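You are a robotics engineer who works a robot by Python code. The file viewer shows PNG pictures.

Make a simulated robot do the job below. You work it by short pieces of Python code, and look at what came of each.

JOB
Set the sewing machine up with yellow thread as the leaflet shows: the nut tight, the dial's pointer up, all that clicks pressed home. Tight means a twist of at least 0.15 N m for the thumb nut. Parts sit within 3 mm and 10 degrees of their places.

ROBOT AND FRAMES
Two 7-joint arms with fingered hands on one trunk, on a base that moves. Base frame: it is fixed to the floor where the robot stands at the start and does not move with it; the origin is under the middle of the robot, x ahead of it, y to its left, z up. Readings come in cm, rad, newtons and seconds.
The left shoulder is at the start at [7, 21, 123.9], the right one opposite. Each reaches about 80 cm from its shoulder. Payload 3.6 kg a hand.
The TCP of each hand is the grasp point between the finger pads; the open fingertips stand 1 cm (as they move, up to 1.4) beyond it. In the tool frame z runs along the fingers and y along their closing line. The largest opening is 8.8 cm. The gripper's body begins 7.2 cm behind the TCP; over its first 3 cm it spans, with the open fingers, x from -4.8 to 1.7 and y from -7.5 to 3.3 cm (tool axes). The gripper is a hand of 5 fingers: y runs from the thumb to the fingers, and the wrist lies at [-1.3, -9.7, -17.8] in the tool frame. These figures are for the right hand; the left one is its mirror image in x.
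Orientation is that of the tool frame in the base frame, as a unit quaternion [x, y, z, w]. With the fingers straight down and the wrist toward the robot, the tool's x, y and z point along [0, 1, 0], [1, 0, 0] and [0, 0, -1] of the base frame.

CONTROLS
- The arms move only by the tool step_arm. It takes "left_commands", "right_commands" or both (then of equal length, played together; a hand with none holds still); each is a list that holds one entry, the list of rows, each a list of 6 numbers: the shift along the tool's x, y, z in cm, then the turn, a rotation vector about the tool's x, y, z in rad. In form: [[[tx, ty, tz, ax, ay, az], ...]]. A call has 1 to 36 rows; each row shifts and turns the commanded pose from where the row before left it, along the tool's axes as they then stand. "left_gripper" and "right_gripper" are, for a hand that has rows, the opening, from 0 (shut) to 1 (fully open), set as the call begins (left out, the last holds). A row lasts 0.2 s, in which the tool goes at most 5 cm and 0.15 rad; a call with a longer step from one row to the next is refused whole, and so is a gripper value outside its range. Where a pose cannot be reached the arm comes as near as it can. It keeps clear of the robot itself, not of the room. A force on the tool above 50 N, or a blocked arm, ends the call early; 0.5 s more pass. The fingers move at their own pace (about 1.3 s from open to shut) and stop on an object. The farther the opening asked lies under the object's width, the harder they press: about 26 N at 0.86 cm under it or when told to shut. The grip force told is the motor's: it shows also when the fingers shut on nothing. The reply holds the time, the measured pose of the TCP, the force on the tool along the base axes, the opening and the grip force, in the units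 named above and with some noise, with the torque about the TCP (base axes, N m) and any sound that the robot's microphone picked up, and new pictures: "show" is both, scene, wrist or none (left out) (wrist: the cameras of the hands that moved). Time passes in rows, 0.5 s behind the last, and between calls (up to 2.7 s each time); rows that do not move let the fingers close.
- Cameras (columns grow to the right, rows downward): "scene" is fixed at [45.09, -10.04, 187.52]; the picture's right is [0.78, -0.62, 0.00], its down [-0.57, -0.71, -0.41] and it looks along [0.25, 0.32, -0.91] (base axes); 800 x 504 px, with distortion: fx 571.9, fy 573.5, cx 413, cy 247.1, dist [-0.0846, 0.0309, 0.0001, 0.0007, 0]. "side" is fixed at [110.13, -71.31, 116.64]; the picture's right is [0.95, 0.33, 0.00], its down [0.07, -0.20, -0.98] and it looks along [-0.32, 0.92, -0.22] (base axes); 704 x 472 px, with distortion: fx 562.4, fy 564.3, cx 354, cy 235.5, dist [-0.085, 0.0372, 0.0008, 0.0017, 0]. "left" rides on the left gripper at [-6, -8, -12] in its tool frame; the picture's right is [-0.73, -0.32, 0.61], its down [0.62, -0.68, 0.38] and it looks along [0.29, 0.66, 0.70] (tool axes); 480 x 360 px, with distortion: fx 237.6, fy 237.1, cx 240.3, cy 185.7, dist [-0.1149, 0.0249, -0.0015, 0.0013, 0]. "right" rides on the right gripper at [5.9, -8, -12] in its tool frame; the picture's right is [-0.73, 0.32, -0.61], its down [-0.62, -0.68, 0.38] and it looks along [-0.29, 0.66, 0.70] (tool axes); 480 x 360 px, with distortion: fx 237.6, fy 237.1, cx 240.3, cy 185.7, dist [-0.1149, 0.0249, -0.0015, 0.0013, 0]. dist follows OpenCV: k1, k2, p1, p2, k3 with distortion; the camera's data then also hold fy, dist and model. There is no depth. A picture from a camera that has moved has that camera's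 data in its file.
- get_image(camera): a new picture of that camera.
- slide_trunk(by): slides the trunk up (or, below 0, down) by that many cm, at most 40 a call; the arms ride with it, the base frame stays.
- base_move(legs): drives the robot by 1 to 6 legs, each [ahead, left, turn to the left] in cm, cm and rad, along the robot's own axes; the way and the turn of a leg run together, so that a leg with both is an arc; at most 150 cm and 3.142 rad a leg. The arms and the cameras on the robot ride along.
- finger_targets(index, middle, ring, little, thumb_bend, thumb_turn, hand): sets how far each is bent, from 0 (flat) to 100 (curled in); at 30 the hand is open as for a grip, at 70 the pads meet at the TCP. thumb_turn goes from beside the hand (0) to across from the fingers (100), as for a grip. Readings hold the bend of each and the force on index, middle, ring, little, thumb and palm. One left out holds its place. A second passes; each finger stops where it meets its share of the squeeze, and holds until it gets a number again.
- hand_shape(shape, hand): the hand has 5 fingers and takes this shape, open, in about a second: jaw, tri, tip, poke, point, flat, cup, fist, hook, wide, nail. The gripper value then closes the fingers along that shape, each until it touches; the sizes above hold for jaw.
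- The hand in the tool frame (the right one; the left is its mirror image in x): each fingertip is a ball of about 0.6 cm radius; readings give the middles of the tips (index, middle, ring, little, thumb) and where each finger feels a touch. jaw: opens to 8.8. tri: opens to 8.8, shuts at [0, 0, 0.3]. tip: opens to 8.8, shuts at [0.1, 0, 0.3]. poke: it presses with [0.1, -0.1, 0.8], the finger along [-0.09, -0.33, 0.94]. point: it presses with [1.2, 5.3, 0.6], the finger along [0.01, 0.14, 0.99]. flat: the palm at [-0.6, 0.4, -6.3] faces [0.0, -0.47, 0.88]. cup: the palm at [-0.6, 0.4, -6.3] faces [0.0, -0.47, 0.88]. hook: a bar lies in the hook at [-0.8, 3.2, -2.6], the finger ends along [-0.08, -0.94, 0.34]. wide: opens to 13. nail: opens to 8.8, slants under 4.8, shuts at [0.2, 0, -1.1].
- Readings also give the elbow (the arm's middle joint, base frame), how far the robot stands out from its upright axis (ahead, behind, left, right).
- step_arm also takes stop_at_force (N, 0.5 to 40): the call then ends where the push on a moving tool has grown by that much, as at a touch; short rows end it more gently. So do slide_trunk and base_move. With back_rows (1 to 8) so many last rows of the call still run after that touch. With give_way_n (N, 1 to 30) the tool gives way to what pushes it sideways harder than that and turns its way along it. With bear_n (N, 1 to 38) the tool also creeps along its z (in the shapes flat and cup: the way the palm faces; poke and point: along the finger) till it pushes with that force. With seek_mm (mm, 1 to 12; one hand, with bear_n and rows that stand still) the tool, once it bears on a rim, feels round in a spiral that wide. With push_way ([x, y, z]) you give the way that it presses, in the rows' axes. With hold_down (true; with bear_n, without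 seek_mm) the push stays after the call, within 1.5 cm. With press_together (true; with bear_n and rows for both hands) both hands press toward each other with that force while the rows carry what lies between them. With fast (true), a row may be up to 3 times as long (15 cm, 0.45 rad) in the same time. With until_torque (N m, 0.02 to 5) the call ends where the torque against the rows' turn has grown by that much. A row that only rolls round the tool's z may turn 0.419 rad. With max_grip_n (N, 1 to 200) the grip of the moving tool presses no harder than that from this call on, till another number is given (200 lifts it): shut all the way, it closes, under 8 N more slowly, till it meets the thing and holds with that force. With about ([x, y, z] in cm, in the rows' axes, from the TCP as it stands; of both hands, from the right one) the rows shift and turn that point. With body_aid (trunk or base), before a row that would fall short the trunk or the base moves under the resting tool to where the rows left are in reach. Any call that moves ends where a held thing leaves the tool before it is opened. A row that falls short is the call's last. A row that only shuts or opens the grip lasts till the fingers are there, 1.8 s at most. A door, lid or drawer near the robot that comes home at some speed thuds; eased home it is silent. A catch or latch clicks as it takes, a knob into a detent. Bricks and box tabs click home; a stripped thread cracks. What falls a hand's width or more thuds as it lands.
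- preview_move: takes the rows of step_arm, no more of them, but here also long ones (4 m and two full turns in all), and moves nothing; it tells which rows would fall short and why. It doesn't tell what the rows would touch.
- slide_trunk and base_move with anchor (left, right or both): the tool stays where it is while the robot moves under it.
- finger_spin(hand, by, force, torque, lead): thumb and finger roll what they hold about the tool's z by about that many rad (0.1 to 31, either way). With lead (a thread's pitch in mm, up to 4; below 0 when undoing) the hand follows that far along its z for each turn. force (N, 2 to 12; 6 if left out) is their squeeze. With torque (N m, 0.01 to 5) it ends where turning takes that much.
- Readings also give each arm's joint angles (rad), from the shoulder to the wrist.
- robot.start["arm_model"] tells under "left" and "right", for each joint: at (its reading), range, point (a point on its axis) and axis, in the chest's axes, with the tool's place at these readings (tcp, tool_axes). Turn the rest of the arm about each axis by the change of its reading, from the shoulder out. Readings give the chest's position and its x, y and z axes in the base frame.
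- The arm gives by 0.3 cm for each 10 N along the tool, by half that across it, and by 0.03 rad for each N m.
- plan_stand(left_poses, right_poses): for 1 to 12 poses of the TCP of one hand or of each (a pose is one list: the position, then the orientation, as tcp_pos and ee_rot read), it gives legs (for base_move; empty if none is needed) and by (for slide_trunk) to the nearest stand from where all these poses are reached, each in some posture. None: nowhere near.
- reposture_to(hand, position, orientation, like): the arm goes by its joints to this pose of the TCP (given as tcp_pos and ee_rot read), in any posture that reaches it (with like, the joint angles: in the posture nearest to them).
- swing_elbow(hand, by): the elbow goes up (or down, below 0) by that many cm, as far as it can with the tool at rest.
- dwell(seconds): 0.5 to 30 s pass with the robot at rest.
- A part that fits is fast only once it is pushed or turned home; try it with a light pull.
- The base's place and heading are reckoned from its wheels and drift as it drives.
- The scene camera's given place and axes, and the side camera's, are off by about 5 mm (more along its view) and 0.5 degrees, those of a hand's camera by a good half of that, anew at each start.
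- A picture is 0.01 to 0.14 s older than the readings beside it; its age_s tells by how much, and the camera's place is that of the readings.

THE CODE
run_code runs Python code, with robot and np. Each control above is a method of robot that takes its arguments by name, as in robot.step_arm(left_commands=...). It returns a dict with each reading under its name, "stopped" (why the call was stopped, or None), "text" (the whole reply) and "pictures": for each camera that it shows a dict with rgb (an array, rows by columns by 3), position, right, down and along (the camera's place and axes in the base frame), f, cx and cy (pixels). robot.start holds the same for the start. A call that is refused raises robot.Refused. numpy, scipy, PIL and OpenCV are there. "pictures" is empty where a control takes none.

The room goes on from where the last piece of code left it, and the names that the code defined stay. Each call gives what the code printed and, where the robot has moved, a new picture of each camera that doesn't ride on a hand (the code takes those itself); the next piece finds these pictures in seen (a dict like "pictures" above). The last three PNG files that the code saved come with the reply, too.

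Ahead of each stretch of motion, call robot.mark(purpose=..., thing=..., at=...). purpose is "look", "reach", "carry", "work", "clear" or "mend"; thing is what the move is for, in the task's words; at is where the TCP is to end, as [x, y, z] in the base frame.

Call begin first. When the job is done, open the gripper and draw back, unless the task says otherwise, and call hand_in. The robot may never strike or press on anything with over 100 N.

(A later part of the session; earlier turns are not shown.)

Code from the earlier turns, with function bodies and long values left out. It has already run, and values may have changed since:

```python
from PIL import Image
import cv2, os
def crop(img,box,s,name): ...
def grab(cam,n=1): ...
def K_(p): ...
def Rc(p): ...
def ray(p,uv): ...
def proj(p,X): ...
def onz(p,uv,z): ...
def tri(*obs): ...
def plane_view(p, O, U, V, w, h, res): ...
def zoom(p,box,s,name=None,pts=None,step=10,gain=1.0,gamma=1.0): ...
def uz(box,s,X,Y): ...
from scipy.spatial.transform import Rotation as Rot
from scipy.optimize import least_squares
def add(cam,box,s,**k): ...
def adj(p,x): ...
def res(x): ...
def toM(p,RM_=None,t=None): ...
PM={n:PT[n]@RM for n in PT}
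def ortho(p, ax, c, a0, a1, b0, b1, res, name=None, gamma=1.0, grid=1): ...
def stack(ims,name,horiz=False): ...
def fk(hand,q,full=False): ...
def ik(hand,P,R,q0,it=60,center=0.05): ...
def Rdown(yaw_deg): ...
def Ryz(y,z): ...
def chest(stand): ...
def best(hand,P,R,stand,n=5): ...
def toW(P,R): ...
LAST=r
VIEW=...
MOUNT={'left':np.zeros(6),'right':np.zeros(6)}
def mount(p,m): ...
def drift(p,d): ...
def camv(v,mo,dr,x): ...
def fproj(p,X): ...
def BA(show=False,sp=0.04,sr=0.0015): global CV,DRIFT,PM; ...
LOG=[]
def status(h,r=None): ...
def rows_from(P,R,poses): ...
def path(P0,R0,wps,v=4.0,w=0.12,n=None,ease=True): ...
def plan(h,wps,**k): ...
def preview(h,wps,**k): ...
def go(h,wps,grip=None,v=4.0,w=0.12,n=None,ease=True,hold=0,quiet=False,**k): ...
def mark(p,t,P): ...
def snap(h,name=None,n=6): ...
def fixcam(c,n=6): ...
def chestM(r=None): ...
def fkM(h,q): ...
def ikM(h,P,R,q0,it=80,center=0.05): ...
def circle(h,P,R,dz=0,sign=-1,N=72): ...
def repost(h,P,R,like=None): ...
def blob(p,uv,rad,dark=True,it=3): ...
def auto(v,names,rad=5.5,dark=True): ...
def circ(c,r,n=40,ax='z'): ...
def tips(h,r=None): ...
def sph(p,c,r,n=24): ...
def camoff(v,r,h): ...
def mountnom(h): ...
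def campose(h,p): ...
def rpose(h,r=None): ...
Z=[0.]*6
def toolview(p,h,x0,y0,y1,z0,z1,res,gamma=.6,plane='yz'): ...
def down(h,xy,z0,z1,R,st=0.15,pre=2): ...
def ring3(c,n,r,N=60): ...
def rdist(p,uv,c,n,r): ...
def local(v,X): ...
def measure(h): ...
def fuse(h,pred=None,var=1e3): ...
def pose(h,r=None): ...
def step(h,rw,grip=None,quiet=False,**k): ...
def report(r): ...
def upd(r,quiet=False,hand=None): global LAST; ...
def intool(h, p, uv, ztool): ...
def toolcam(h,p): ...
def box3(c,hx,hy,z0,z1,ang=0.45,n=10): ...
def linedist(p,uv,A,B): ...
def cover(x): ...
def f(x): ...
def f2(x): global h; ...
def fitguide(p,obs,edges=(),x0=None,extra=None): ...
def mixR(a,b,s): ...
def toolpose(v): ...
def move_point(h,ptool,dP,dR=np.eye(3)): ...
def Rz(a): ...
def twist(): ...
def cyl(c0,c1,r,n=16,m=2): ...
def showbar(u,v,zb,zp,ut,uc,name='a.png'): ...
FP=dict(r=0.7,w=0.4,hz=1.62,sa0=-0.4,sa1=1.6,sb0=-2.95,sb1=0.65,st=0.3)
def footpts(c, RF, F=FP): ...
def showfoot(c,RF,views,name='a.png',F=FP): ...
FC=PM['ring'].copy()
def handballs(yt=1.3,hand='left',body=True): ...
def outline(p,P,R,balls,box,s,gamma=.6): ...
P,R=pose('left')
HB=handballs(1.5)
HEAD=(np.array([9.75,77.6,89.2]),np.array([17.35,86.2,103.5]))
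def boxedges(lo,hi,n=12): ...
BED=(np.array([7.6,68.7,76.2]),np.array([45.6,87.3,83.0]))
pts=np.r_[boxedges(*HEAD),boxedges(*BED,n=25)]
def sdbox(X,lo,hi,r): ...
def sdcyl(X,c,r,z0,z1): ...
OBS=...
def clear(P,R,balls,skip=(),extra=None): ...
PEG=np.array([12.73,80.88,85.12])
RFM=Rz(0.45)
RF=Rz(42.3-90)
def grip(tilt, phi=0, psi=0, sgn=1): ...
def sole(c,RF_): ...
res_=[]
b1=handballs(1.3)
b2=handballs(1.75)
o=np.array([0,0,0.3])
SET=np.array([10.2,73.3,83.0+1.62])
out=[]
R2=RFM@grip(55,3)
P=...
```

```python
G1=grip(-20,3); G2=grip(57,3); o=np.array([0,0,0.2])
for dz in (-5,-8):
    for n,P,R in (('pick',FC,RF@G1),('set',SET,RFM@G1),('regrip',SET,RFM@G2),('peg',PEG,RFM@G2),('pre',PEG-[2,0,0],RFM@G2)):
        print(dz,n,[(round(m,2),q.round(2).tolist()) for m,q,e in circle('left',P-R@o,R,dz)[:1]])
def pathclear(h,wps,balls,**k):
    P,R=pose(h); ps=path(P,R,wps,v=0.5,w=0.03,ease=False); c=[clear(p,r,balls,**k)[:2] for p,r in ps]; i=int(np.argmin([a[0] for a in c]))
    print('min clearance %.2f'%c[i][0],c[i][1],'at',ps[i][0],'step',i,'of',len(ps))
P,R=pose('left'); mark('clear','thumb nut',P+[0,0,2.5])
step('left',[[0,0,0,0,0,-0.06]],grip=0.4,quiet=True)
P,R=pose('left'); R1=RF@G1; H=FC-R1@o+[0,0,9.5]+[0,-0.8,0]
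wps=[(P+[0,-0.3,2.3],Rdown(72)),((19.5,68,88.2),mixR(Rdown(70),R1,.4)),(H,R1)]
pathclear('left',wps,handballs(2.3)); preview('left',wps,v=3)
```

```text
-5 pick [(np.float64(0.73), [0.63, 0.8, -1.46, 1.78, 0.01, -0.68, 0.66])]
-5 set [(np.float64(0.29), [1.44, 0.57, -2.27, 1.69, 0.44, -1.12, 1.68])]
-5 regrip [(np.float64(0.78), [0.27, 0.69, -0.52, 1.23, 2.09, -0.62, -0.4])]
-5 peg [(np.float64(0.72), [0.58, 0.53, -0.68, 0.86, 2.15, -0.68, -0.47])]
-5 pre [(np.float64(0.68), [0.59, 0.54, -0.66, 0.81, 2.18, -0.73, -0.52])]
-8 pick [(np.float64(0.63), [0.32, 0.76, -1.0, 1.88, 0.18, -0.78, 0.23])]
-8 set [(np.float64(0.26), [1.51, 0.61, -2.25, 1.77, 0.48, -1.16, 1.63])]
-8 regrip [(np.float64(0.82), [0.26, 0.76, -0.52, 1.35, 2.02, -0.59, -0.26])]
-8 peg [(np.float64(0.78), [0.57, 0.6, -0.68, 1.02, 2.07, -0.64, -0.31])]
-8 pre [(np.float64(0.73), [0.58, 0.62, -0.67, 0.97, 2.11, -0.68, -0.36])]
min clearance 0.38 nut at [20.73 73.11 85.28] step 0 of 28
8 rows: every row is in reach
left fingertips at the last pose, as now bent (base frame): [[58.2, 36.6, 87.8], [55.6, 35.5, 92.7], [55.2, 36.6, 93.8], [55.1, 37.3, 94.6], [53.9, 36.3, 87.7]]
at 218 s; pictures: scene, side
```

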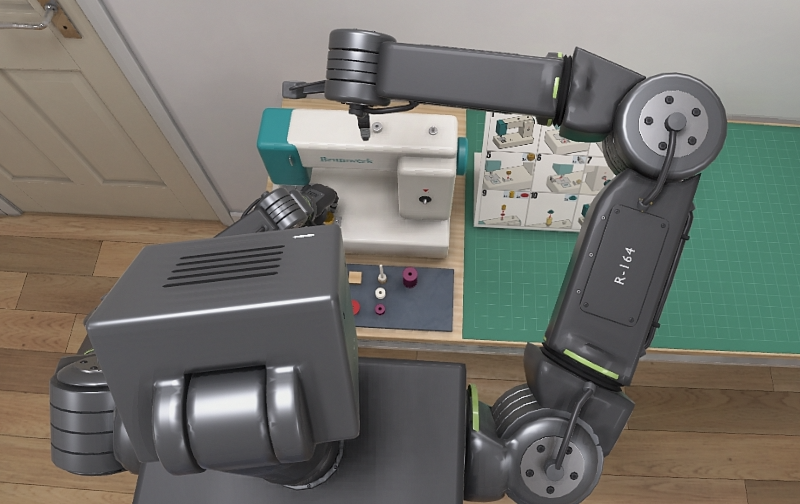

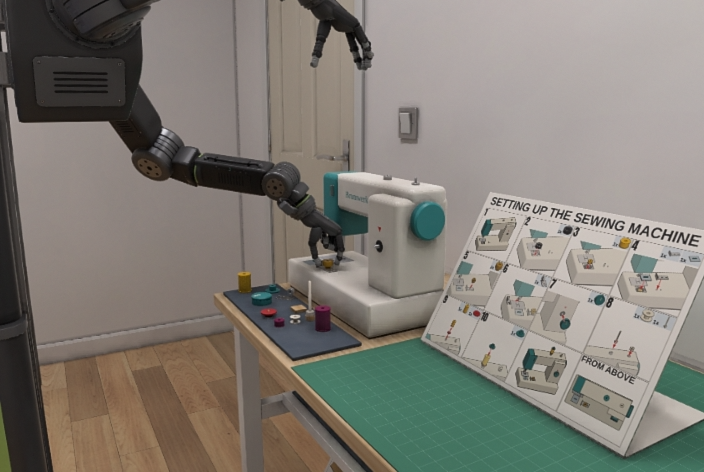

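```python
import inspect
print(wps)
print(pose('left'))
```

```text
[(array([20.73, 72.82, 87.09]), array([[-0.95,  0.31,  0.  ],
       [ 0.31,  0.95,  0.  ],
       [ 0.  ,  0.  , -1.  ]])), ((19.5, 68, 88.2), array([[-0.85,  0.51, -0.1 ],
       [ 0.5 ,  0.86,  0.1 ],
       [ 0.14,  0.04, -0.99]])), (array([17.87, 64.41, 87.99]), array([[-0.65,  0.74, -0.19],
       [ 0.68,  0.67,  0.29],
       [ 0.34,  0.05, -0.94]]))]
(array([20.73, 73.12, 84.79]), array([[-0.94,  0.35, -0.  ],
       [ 0.35,  0.94, -0.  ],
       [ 0.  , -0.  , -1.  ]]))
at 218 s; pictures: none, as the robot has not moved
```

```python
pathclear('left',wps,handballs(1.8))
preview('left',wps)
print(FP)
```

```text
min clearance -0.12 nut at [20.73 73.11 85.28] step 0 of 28
8 rows: every row is in reach
left fingertips at the last pose, as now bent (base frame): [[58.2, 36.6, 87.8], [55.6, 35.5, 92.7], [55.2, 36.6, 93.8], [55.1, 37.3, 94.6], [53.9, 36.3, 87.6]]
{'r': 0.7, 'w': 0.4, 'hz': 1.62, 'sa0': -0.2, 'sa1': 1.8, 'sb0': -2.9, 'sb1': 0.73, 'st': 0.3}
at 218 s; pictures: scene, side
```

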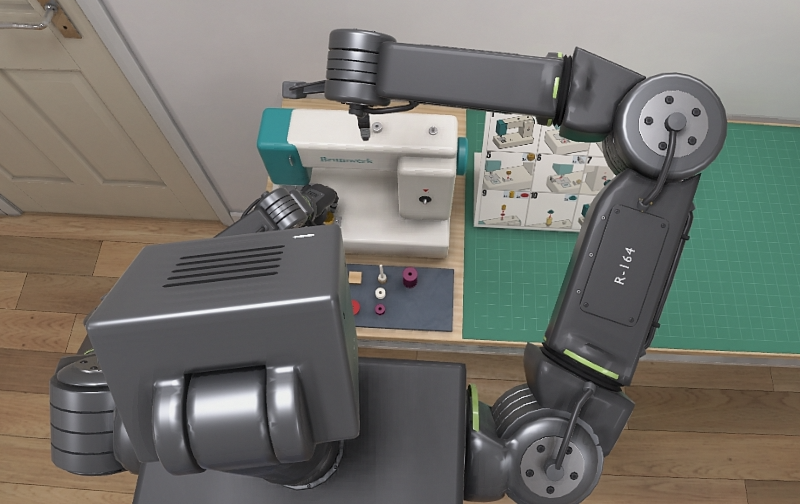

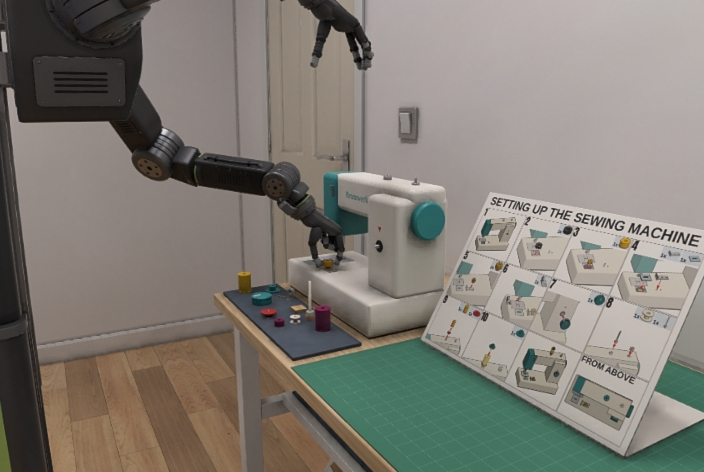

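```python
pathclear('left',wps,handballs(2.3))
mark('reach','presser foot',H)
r=go('left',wps,v=3)
```

```text
min clearance 0.38 nut at [20.73 73.11 85.28] step 0 of 28
left P [17.85 64.42 87.89] y [0.741, 0.669, 0.054] z [-0.19, 0.285, -0.94] F [ 0.29  0.12 -0.2 ] M [-0.06  0.    0.01] w 3.57 grip 0.1 ff [0.1, 0.0, 0.0, 0.1, 0.0, 0.1] q [0.37, 0.81, -1.07, 1.96, 0.17, -0.81, 0.31]
  t=219.9 stopped: None []
  meas-pred [-0.03  0.01 -0.12]
at 220 s; pictures: scene, side
```

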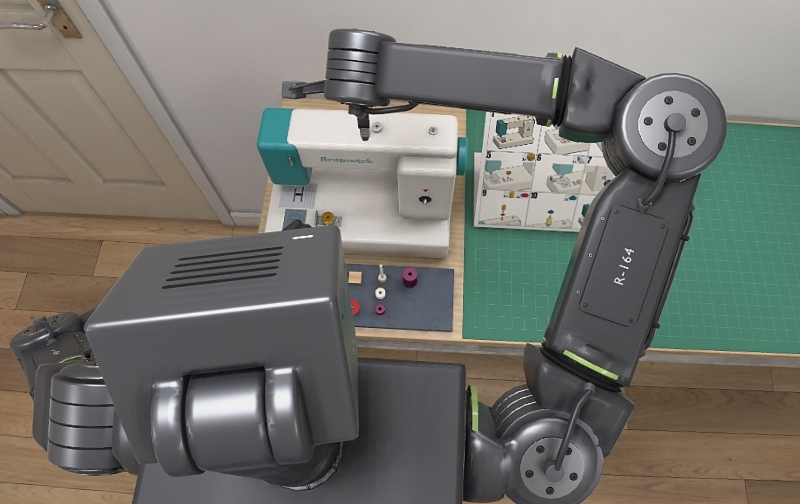

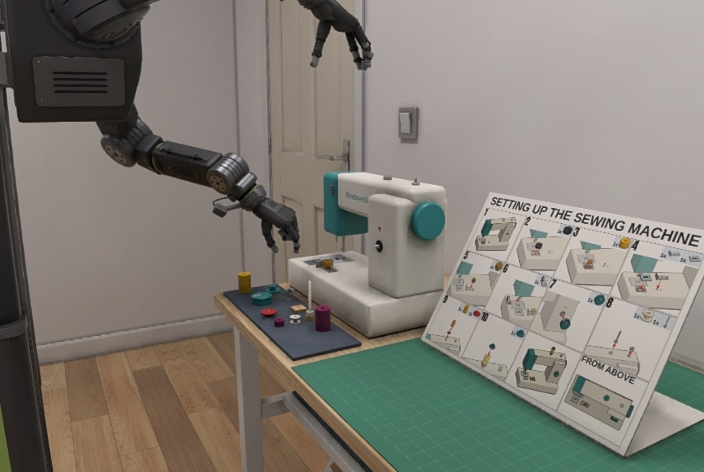

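```python
p=snap('left','L30')
P,R=pose('left')
for dz in (0,2.5,5): print(clear(P-[0,0,dz],R,handballs(2.35))[:2])
zoom(p,(0,0,480,360),2,'a.png',pts=fproj(p,footpts(FC,RF)),step=20)
showfoot(FC,RF,[p],'b.png')
print(OBS.keys())
```

```text
(np.float64(4.9914733068765385), 'bed')
(np.float64(3.0547862425613244), 'bed')
(np.float64(2.014995239122212), 'bed')
dict_keys(['head', 'bed', 'arm', 'col', 'mat', 'needle', 'bar', 'lever', 'cap', 'dial', 'yspool', 'pspool', 'pin', 'felt', 'wbob', 'pbob', 'ped', 'nut', 'fence', 'rib'])
at 220 s; pictures: a.png, b.png
```

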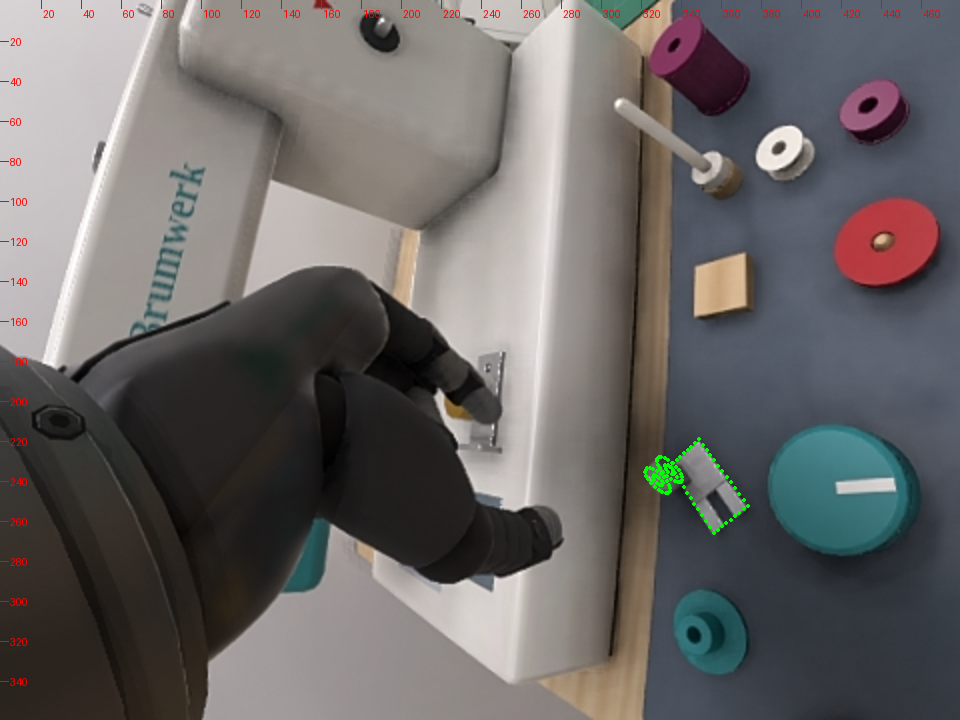

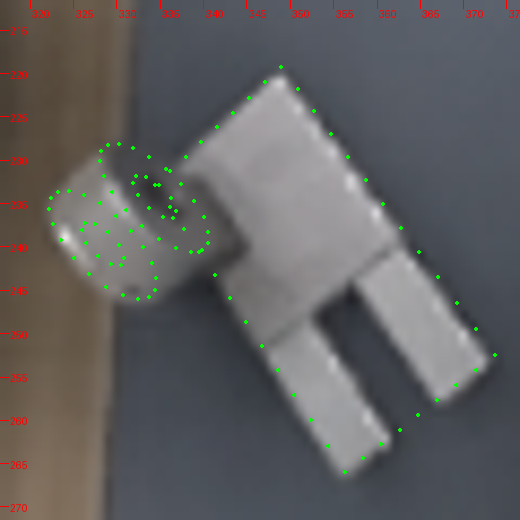

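```python
mark('reach','presser foot',P-[0,0,5])
r=upd(robot.slide_trunk(by=-5))
p=snap('left','L31')
zoom(p,(0,0,480,360),2,'a.png',step=20)
showfoot(FC,RF,[p],'b.png')
```

```text
left P [17.74 64.41 82.96] y [0.743, 0.668, 0.052] z [-0.189, 0.284, -0.94] F [-0.37 -0.19 -0.5 ] M [-0.01  0.01  0.02] w 3.57 grip 0.1 ff [0.0, 0.1, 0.0, 0.0, 0.0, 0.0] q [0.38, 0.82, -1.08, 1.96, 0.17, -0.81, 0.32]
right P [ 32.1   70.2  121.14] y [-0.001, 1.0, -0.001] z [0.001, -0.001, -1.0] F [0.71 0.1  0.  ] M [-0.01  0.01  0.01] w 8.77 grip 0.2 ff [0.1, 0.1, 0.1, 0.1, 0.0, 0.0] q [2.05, 0.39, -1.72, 1.87, -1.78, 1.41, -1.64]
  t=221.1 stopped: None []
at 221 s; pictures: scene, side, a.png, b.png
```

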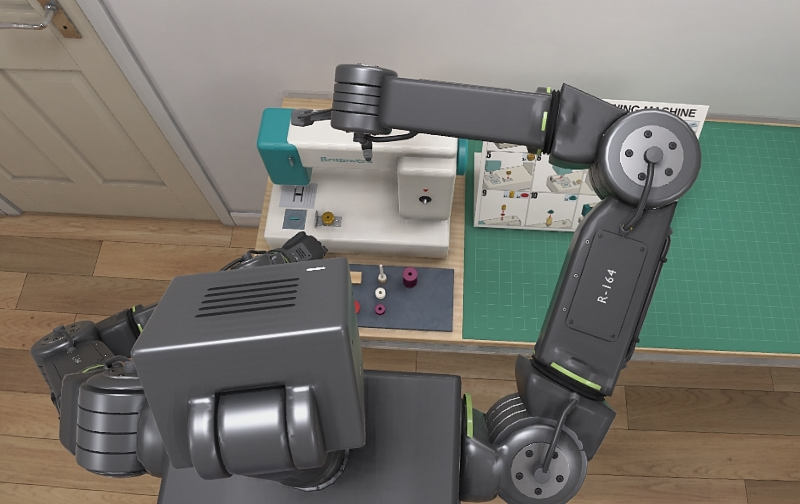

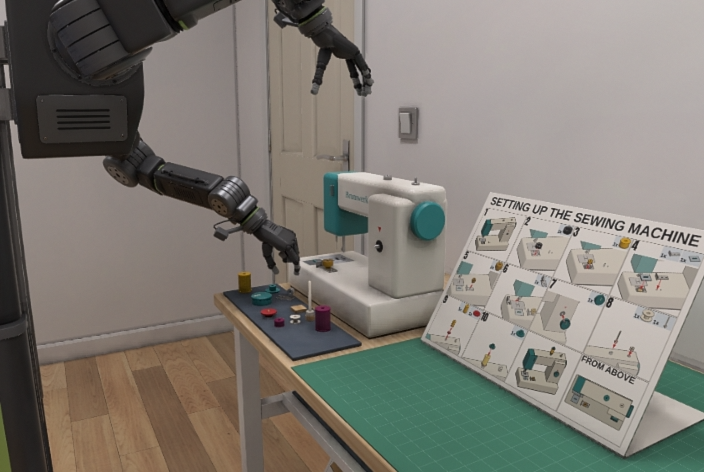

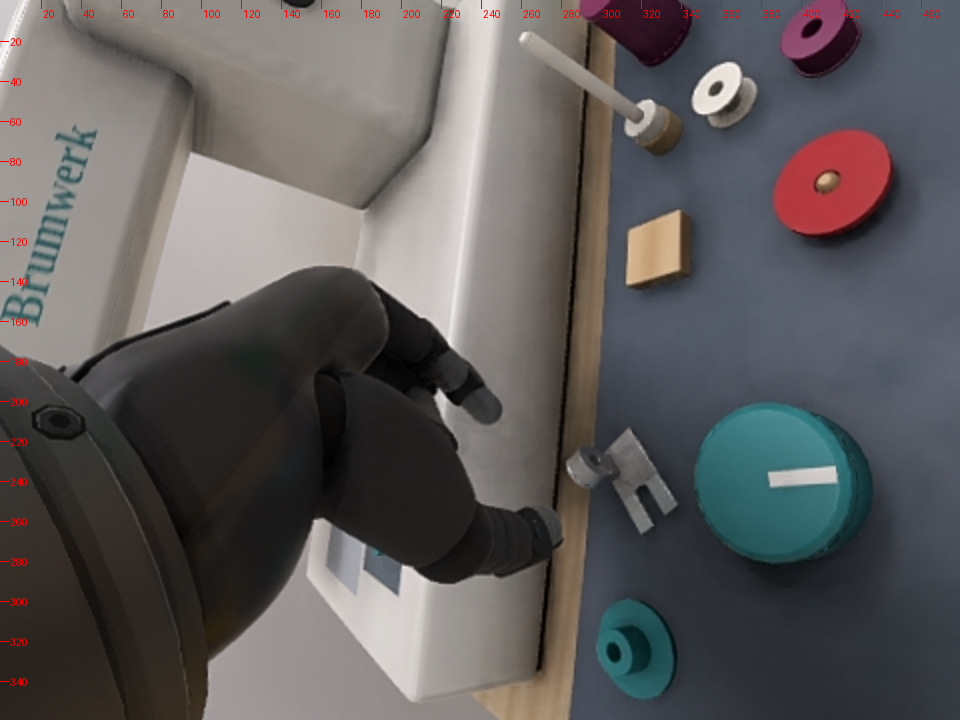

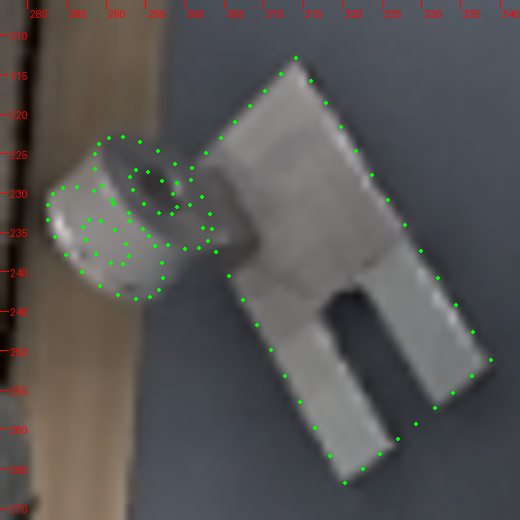

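```python
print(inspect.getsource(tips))
print(LAST.keys())
print(tips('left'))
for L in LOG[-25:]:
    try:
        t=tips('left',L); print(round(L['time'],1) if 'time' in L else '', np.round(t[0],2),np.round(t[4],2))
    except Exception as e: print(e); break
PG=FC-R1@np.array(o)
print(PG, clear(PG,R1,handballs(1.8),extra={'sole':sole(FC,RF)}))
```

```text
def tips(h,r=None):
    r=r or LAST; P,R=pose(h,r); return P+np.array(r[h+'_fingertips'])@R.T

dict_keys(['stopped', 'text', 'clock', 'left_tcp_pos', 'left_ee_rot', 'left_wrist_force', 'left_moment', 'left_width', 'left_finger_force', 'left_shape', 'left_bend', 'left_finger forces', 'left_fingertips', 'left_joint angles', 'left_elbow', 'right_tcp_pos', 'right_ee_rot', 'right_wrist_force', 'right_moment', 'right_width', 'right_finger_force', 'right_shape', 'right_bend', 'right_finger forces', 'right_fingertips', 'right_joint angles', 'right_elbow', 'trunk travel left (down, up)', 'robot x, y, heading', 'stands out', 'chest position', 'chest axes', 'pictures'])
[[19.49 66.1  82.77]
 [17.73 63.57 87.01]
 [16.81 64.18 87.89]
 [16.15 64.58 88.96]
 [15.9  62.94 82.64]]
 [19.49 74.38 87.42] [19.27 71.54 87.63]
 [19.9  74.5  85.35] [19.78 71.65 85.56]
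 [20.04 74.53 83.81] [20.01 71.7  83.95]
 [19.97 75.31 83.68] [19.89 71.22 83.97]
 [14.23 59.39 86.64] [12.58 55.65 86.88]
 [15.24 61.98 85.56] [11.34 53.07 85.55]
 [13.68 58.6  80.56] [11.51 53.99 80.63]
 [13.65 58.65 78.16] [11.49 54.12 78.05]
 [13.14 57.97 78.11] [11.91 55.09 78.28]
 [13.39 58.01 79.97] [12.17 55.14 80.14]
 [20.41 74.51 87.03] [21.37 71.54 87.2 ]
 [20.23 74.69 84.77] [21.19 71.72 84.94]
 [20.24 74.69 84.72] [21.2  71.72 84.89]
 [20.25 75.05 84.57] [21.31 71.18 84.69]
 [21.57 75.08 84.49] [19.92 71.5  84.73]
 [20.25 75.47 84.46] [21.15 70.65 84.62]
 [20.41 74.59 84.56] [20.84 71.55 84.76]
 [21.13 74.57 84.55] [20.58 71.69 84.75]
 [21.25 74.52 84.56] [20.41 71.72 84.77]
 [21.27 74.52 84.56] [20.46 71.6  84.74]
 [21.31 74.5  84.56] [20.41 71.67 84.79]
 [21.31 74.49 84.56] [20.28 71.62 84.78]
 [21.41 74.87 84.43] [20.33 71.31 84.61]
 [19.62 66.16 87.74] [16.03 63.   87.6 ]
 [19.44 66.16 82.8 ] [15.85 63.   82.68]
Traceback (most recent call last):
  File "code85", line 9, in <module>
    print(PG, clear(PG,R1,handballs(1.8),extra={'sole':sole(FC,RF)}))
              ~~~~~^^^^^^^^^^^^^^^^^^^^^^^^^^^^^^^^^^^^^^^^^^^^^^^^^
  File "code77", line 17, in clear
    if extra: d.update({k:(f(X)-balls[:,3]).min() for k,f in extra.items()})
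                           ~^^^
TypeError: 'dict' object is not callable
at 221 s; pictures: none, as the robot has not moved
```

```python
for L in LOG[-40:]:
    if L['left_shape']=='tip': print(round(L['clock'],1),L['left_width'],np.round(L['left_fingertips'][0],2),np.round(L['left_fingertips'][4],2))
PG=FC-R1@np.array(o)
for yt in (1.8,1.3):
    c=clear(PG,R1,handballs(yt),extra=sole(FC,RF)); print(PG,c[0],c[1],{k:round(v,2) for k,v in c[2].items() if v<2})
```

```text
91.1 7.58 [0.06 4.86 0.12] [ 0.06 -4.87  0.07]
92.8 3.82 [-0.07  2.48  0.28] [-0.07 -2.62  0.21]
94.5 3.82 [-0.07  2.48  0.28] [-0.04 -2.54  0.39]
96.0 2.03 [0.09 1.63 0.31] [-0.02 -1.49  0.14]
97.2 1.96 [0.09 1.63 0.31] [-0.02 -1.49  0.14]
99.9 1.96 [0.09 1.63 0.31] [-0.02 -1.49  0.14]
104.1 1.95 [0.09 1.63 0.31] [-0.02 -1.49  0.14]
105.0 1.97 [0.09 1.63 0.31] [-0.02 -1.49  0.14]
144.9 2.79 [-0.02  1.93  0.3 ] [ 0.02 -2.09  0.19]
207.1 2.53 [-0.03  1.9   0.41] [-0.05 -2.05  0.19]
209.0 3.49 [-0.03  2.4   0.36] [-0.06 -2.51  0.2 ]
210.7 1.47 [0.01 1.51 0.42] [ 0.13 -1.56  0.22]
214.3 1.43 [0.01 1.51 0.42] [-0.33 -1.4   0.21]
215.3 1.43 [0.01 1.51 0.42] [-0.33 -1.4   0.21]
215.8 1.42 [0.01 1.51 0.42] [-0.41 -1.49  0.24]
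216.3 1.43 [0.01 1.51 0.42] [-0.3  -1.44  0.19]
216.8 1.43 [0.01 1.51 0.42] [-0.19 -1.53  0.2 ]
217.7 1.95 [-0.06  1.89  0.43] [-0.31 -1.82  0.25]
219.9 3.57 [-0.03  2.41  0.33] [ 0.06 -2.37  0.23]
221.1 3.57 [-0.03  2.41  0.33] [ 0.06 -2.37  0.23]
[17.87 65.21 78.49] 0.37672120266763165 sole {'bed': np.float64(0.95), 'mat': np.float64(0.65), 'sole': np.float64(0.38)}
[17.87 65.21 78.49] 0.40288918078910974 sole {'bed': np.float64(0.95), 'mat': np.float64(0.68), 'sole': np.float64(0.4)}
at 221 s; pictures: none, as the robot has not moved
```

```python
mark('reach','presser foot',PG)
w=[(PG+[0,-0.1,1.8],R1),(PG+[0,0,0.03],R1)]
pathclear('left',w,handballs(1.9),extra=sole(FC,RF))
r=go('left',w,grip=0.29,v=1.2,hold=1)
p=snap('left','L32')
showfoot(FC,RF,[p],'b.png')
zoom(p,(200,170,340,300),6,'a.png',step=10)
print(tips('left')[[0,4]])
```

```text
min clearance 0.40 sole at [17.87 65.21 78.52] step 9 of 10
left P [17.91 65.16 78.52] y [0.737, 0.673, 0.055] z [-0.193, 0.288, -0.938] F [1.01 0.22 0.4 ] M [-0.03 -0.03 -0.02] w 2.35 grip 0.0 ff [0.1, 0.1, 0.0, 0.2, 0.0, 0.0] q [0.34, 0.74, -1.08, 1.79, 0.09, -0.7, 0.32]
  t=222.8 stopped: None []
  meas-pred [ 0.06 -0.09  0.01]
[[19.12 66.5  78.36]
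 [16.39 64.01 78.21]]
at 223 s; pictures: scene, side, b.png, a.png
```

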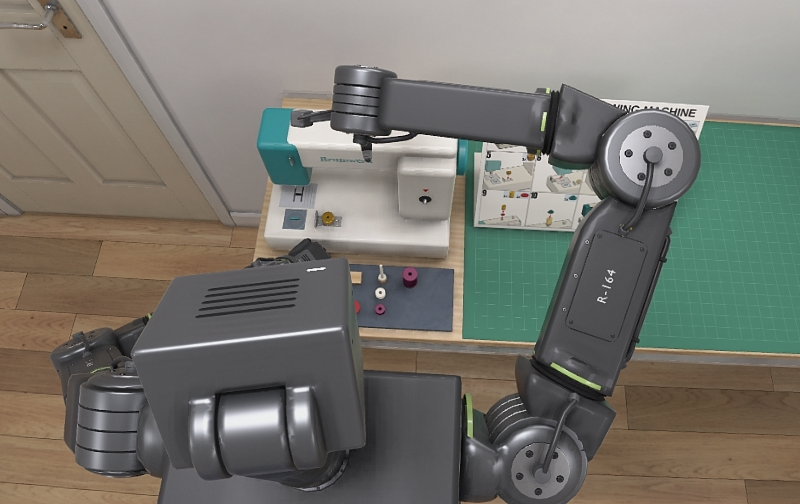

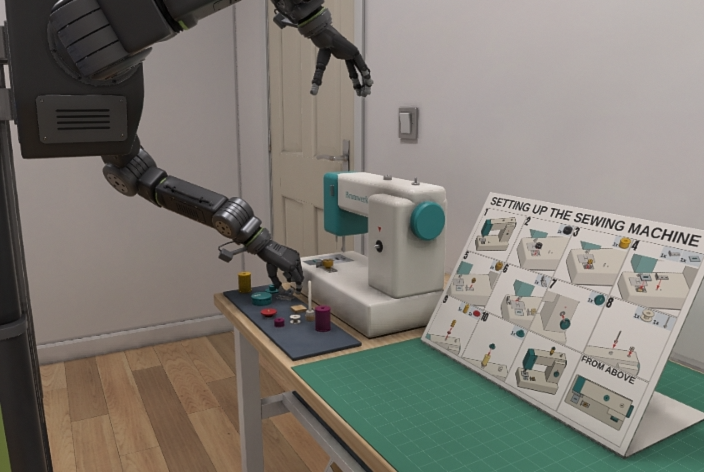

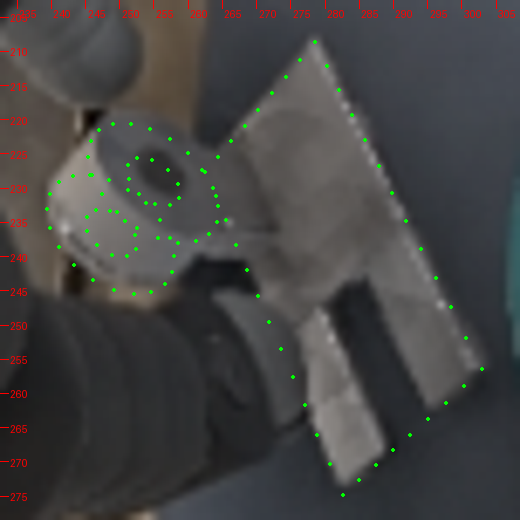

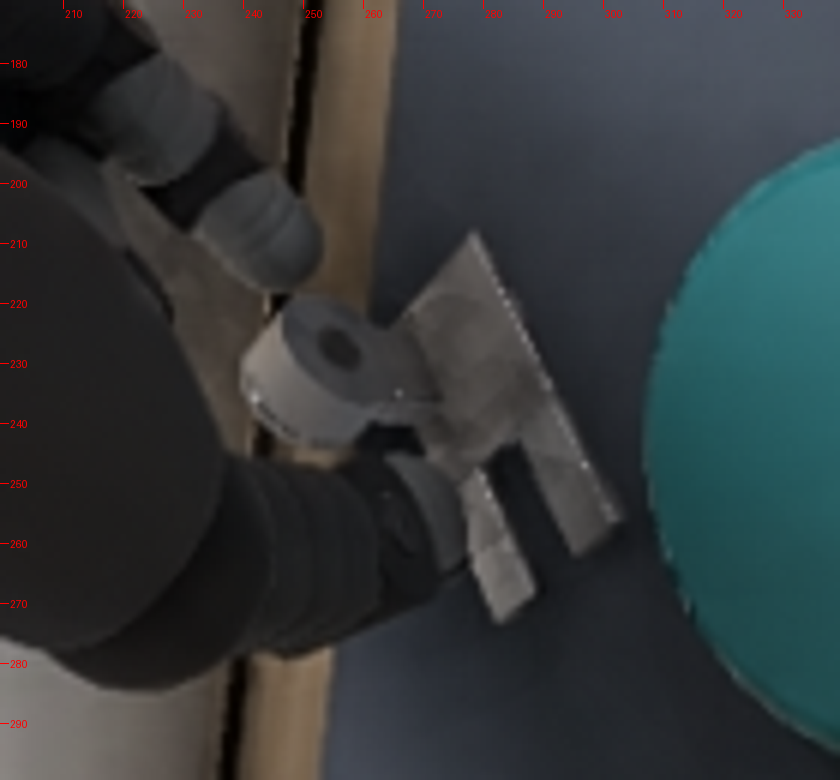

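```python
mark('reach','presser foot',PG)
r=step('left',[Z],grip=0,max_grip_n=6)
p=snap('left','L33')
showfoot(FC,RF,[p],'b.png')
zoom(p,(200,170,340,300),6,'a.png',step=10)
print(np.round(LAST['left_fingertips'],2)[[0,4]]); print(LAST['text'][-900:])
```

```text
left P [17.96 65.18 78.51] y [0.737, 0.674, 0.057] z [-0.192, 0.289, -0.938] F [0.3  0.26 0.2 ] M [-0.01  0.01 -0.02] w 1.1 grip 5.9 ff [6.0, 0.0, 0.0, 0.0, 5.5, 0.1] q [0.34, 0.74, -1.08, 1.79, 0.09, -0.7, 0.32]
  t=224.3 stopped: None []
  meas-pred [ 0.11  0.07 -0.02]
[[-0.09  1.17  0.3 ]
 [-0.03 -1.03  0.15]]
]
right_tcp_pos: [70.47, 31.23, 120.92]
right_ee_rot: [0.353, 0.936, -0.001, 0.001]
right_wrist_force: [-0.1, 0.5, 0.0]
right_mean force: [-0.06, 0.09, -0.08]
right_moment: [-0.02, 0.03, 0.03]
right_width: 8.77
right_finger_force: 0.1
right_shape: jaw
right_bend: [30.0, 30.0, 30.0, 30.0, 30.0, 97.0]
right_finger forces: [0.0, 0.1, 0.1, 0.0, 0.1, 0.1]
right_fingertips: [[0.46, 4.91, 0.21], [-0.89, 4.94, 0.29], [-2.33, 4.94, -0.01], [-3.62, 4.85, -1.63], [0.0, -5.1, 0.13]]
right_joint angles: [2.051, 0.391, -1.724, 1.869, -1.784, 1.412, -1.635]
right_elbow: [81.51, -1.28, 140.19]
left joints allow a turn about the tool's z of: [3.665, -1.92]
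trunk travel left (down, up): [-80.6, 13.4]
robot x, y, heading: [36.71, -5.69, 0.848]
stands out: [56.6, 26.7, 47.4, 35.9]
chest position: [37.21, -5.81, 127.0]
chest axes: [[0.6617, 0.7497, -0.0025], [-0.7498, 0.6617, -0.0006], [0.0012, 0.0023, 1.0]]
at 224 s; pictures: scene, side, b.png, a.png
```

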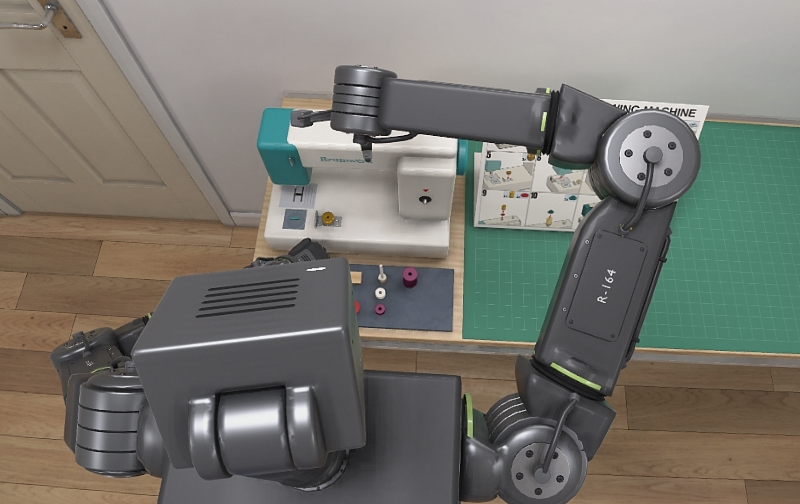

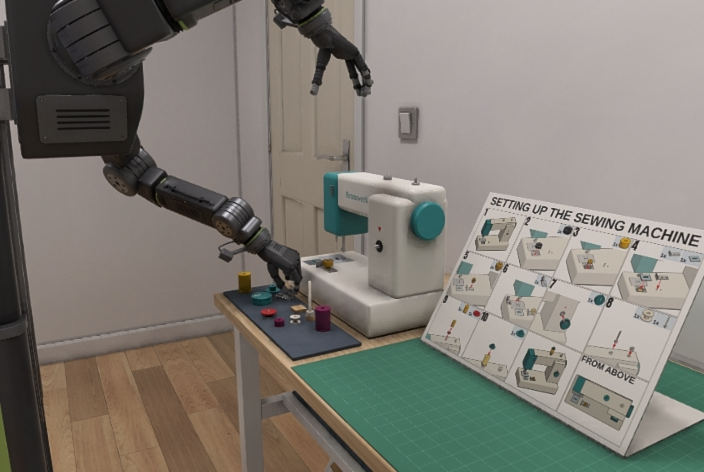

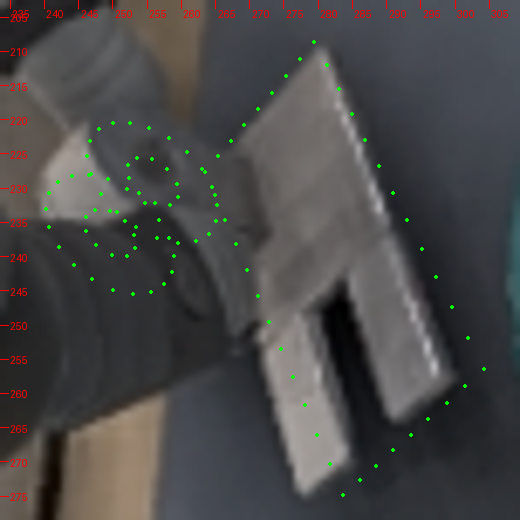

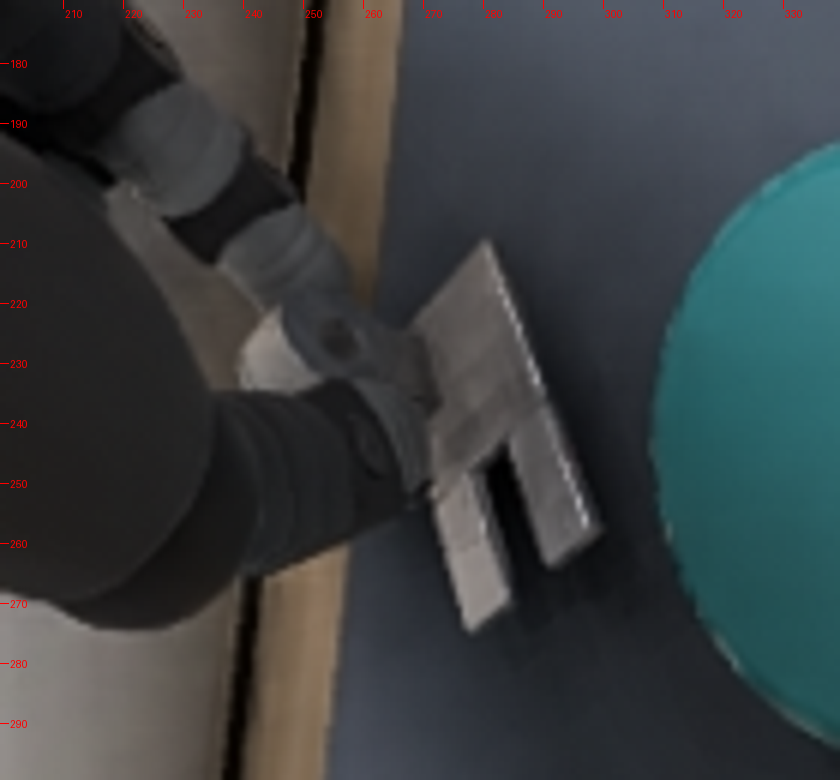

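```python
box=(230,200,310,280)
ims=[zoom(mount(VIEW[k][0],MOUNT['left']),box,10,step=5,gamma=.7) for k in ('L32','L33')]
stack(ims,'a.png',True)
```

```text
at 224 s; pictures: a.png
```

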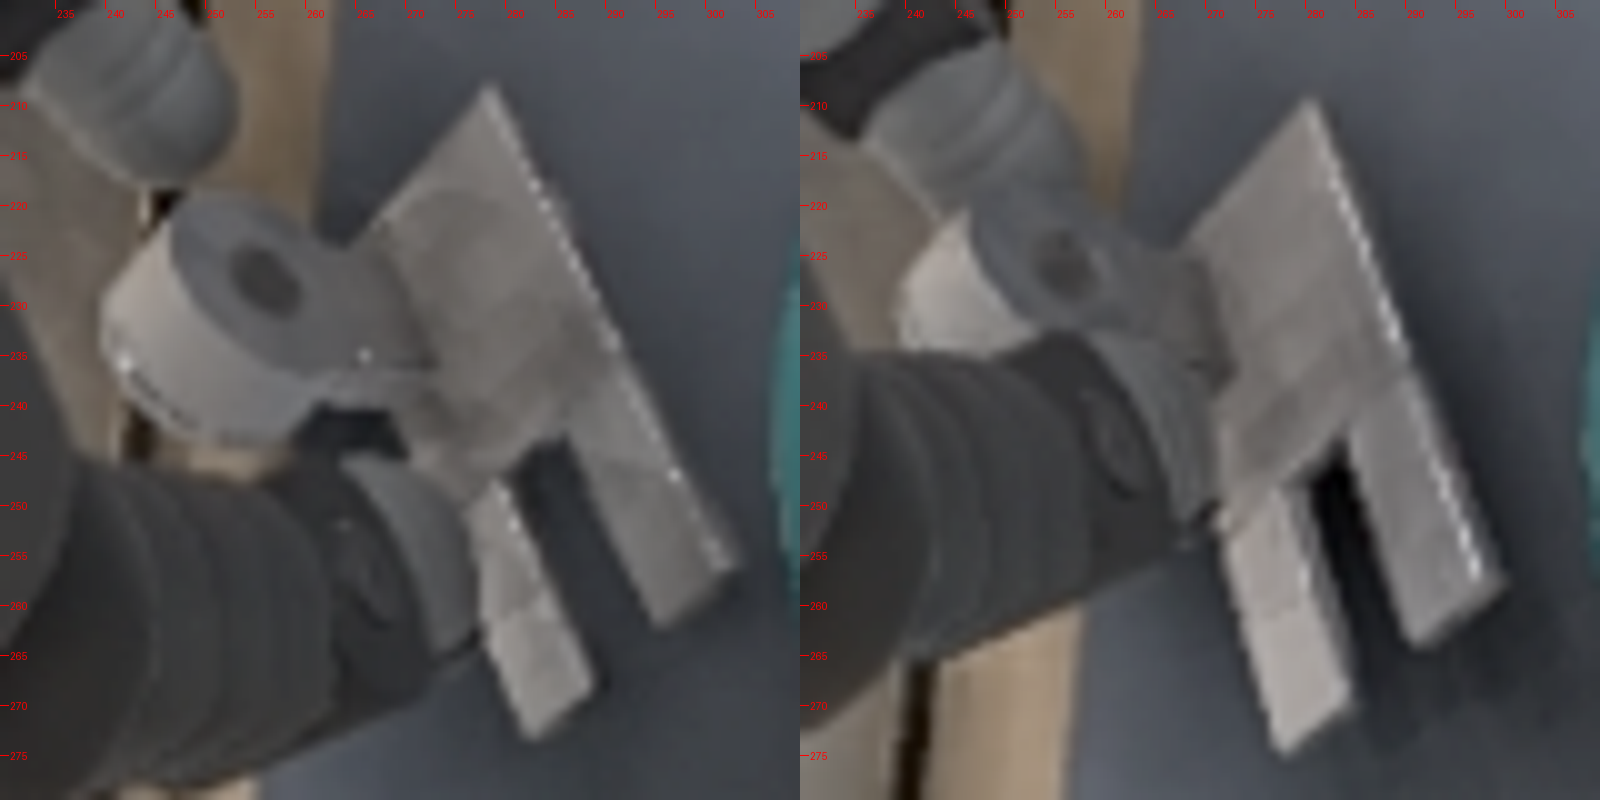

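```python
FK={'heel':(1.8,0.73,-1.35),'ti':(1.8,-2.9,-1.35),'ts':(1.08,-2.9,-1.32),'os':(0.52,-2.9,-1.35),'oo':(-0.2,-2.9,-1.32),'bore':(0.42,0,0),'heelo':(-0.2,0.73,-1.32)}
def fitfoot(cam,obs,c0,R0,sc=0.3,sr=0.3):
    ns=list(obs); X=np.array([FK[n] for n in ns]); uv=np.array([obs[n] for n in ns])
    def res(x):
        R=Rot.from_rotvec(x[3:]).as_matrix()@R0
        return np.r_[((fproj(cam,c0+x[:3]+X@R.T)-uv)/0.5).ravel(),x[:3]/sc,x[3:]/sr]
    s=least_squares(res,np.zeros(6)); x=s.x; R=Rot.from_rotvec(x[3:]).as_matrix()@R0
    cov=np.linalg.inv(s.jac.T@s.jac)
    print('d',x[:3],'rot(deg) in foot frame',np.degrees(R0.T@x[3:]),'res px',(res(x)[:2*len(ns)]*.5).round(1),'sd',np.sqrt(np.diag(cov))[:3],np.degrees(np.sqrt(np.diag(R0.T@cov[3:,3:]@R0))))
    return c0+x[:3],R
U=lambda **k:{n:uz(box,10,*v) for n,v in k.items()}
cam32=mount(VIEW['L32'][0],MOUNT['left']); cam33=mount(VIEW['L33'][0],MOUNT['left'])
o32=U(heel=(488,86),ti=(738,566),ts=(660,628),os=(598,688),oo=(528,742),bore=(265,282))
c,Rf=fitfoot(cam32,o32,FC,RF,sc=0.1,sr=0.02)
o33=U(heel=(509,97),ti=(695,587),ts=(618,650),os=(548,703),oo=(482,755),bore=(265,264))
c,Rf=fitfoot(cam33,o33,FC,RF,sc=0.1)
```

```text
d [ 0.06  0.03 -0.02] rot(deg) in foot frame [ 0.22  0.43 -0.45] res px [ 0.6  0.  -0.  -0.3 -0.3  0.4  0.5 -0.5  0.   0.2 -0.8  0.3] sd [0.02 0.06 0.05] [0.78 0.92 0.63]
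d [0.16 0.1  0.04] rot(deg) in foot frame [-6.18  1.46 -2.65] res px [ 0.7 -0.1  0.3  0.  -0.6  0.1  0.8 -0.4 -0.3  0.1 -0.9  0.5] sd [0.02 0.06 0.05] [1.12 1.49 0.86]
at 224 s; pictures: none, as the robot has not moved
```

```python
tc=toolcam('left',VIEW['L33'][0])
P,R=pose('left')
ct,Rt=fitfoot(tc,o33,np.array([0,0.05,0.2]),G1.T,sc=0.08)
print(ct,Rt)
def footballs(ct,Rt):
    X=[(0,0,0,.8)]+[(a,b,-1.47,.2) for a in (-0.05,.8,1.65) for b in (-2.75,-1.8,-.9,0,.6)]
    X=np.array(X); return np.c_[ct+X[:,:3]@Rt.T,X[:,3]]
def handfor(c,Rf,ct,Rt):
    R=Rf@Rt.T; return np.array(c)-R@ct,R
PS,RS=handfor(SET,RFM,ct,Rt)
w=[(P+[0,-0.1,2.5],R),((16.5,66.0,85.5),mixR(R,RS,0.3)),((12.5,70.3,87.0),mixR(R,RS,0.8)),(PS+[0,0,0.9],RS)]
pathclear('left',w,handballs(1.3)); 
ps=path(P,R,w,v=0.5,w=0.03,ease=False); print([round(clear(a,b,footballs(ct,Rt))[0],1) for a,b in ps])
preview('left',w+[(PS,RS)])
print(clear(PS,RS,handballs(1.8))[:2])
P2,R2=handfor(SET,RFM,np.array(o),G2.T)
preview('left',w+[(PS,RS),(P2,R2)])
for pp,rr in ((PS,RS),(P2,R2),handfor(PEG,RFM,np.array(o),G2.T)):
    cc=circle('left',pp,rr); print(cc[0][0],cc[0][1].round(2),cc[0][2])
```

```text
d [ 0.09  0.02 -0.04] rot(deg) in foot frame [-6.25  1.53 -3.19] res px [ 0.8 -0.   0.2  0.1 -0.6  0.1  0.8 -0.5 -0.3 -0.1 -0.7  0.5] sd [0.03 0.03 0.06] [1.12 1.5  0.86]
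[0.09 0.07 0.16] [[-0.94 -0.11  0.31]
 [-0.06  0.99  0.16]
 [-0.32  0.13 -0.94]]
min clearance 1.12 bed at [17.96 65.14 79.  ] step 0 of 39
[np.float64(0.4), np.float64(0.9), np.float64(1.4), np.float64(1.7), np.float64(2.0), np.float64(2.2), np.float64(2.6), np.float64(2.6), np.float64(2.5), np.float64(2.5), np.float64(2.5), np.float64(2.4), np.float64(2.4), np.float64(2.3), np.float64(2.3), np.float64(2.3), np.float64(2.2), np.float64(2.1), np.float64(2.1), np.float64(2.0), np.float64(2.0), np.float64(1.9), np.float64(1.9), np.float64(1.9), np.float64(2.0), np.float64(2.0), np.float64(2.1), np.float64(2.1), np.float64(2.2), np.float64(2.2), np.float64(2.2), np.float64(2.2), np.float64(2.0), np.float64(1.7), np.float64(1.4), np.float64(1.1), np.float64(0.9), np.float64(0.8), np.float64(0.8)]
11 rows: every row is in reach
left fingertips at the last pose, as now bent (base frame): [[56.9, 49.0, 84.6], [56.2, 46.7, 89.2], [55.0, 47.1, 90.1], [54.3, 47.3, 90.8], [55.5, 47.2, 84.4]]
(np.float64(0.39185378508005186), 'bed')
22 rows: every row is in reach
left fingertips at the last pose, as now bent (base frame): [[57.0, 49.0, 84.8], [52.5, 50.8, 86.7], [51.5, 51.3, 85.8], [50.7, 51.9, 85.3], [55.4, 47.4, 84.6]]
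0.3486646479554091 [ 0.08 -0.05 -0.1   1.71 -0.48 -1.04  0.15] [12.75 32.29 96.73]
0.776338680400118 [ 0.27  0.69 -0.52  1.22  2.09 -0.62 -0.4 ] [ -7.55  36.09 104.06]
0.7159557463387896 [ 0.58  0.53 -0.68  0.86  2.15 -0.68 -0.48] [ -3.05  43.95 105.38]
at 224 s; pictures: scene, side
```

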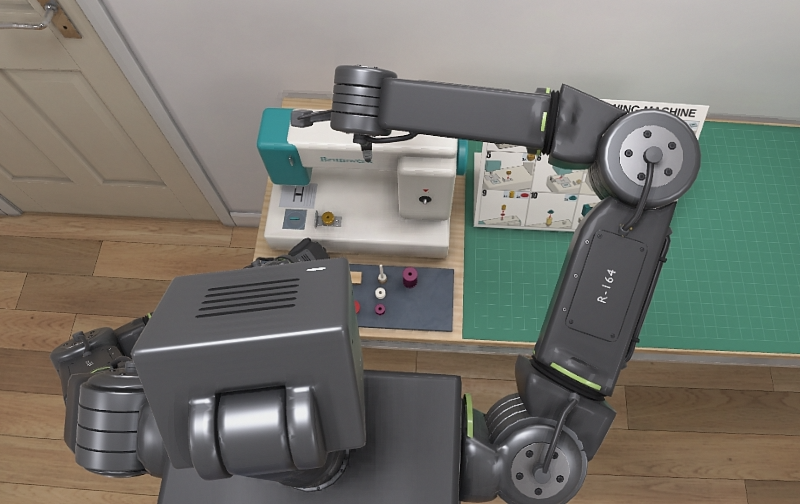

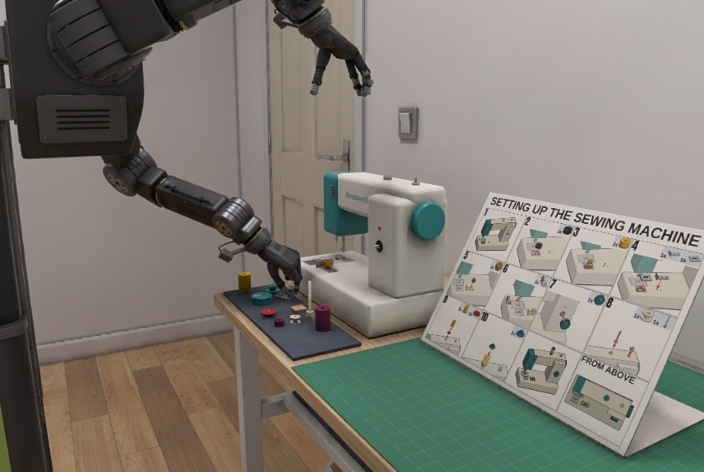

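```python
mark('carry','presser foot',PS)
r=go('left',w,v=2.5,hold=1)
p=snap('left','L34')
P,R=pose('left')
zoom(p,(0,0,480,360),2,'a.png',step=20)
zoom(p,box,10,'b.png',step=5,gamma=.7,pts=fproj(toolcam('left',p),ct+np.array(list(FK.values()))@Rt.T))
```

```text
left P [10.24 73.22 85.63] y [-0.07, 0.985, 0.159] z [-0.328, 0.128, -0.936] F [0.34 0.97 0.  ] M [-0.01  0.02  0.01] w 1.1 grip 6.2 ff [5.5, 0.1, 0.0, 0.0, 5.5, 0.0] q [0.36, 0.54, -0.78, 1.74, -0.18, -1.31, 0.83]
  t=227.0 stopped: None []
  meas-pred [-0.11  0.01  0.  ]
at 227 s; pictures: scene, side, a.png, b.png
```

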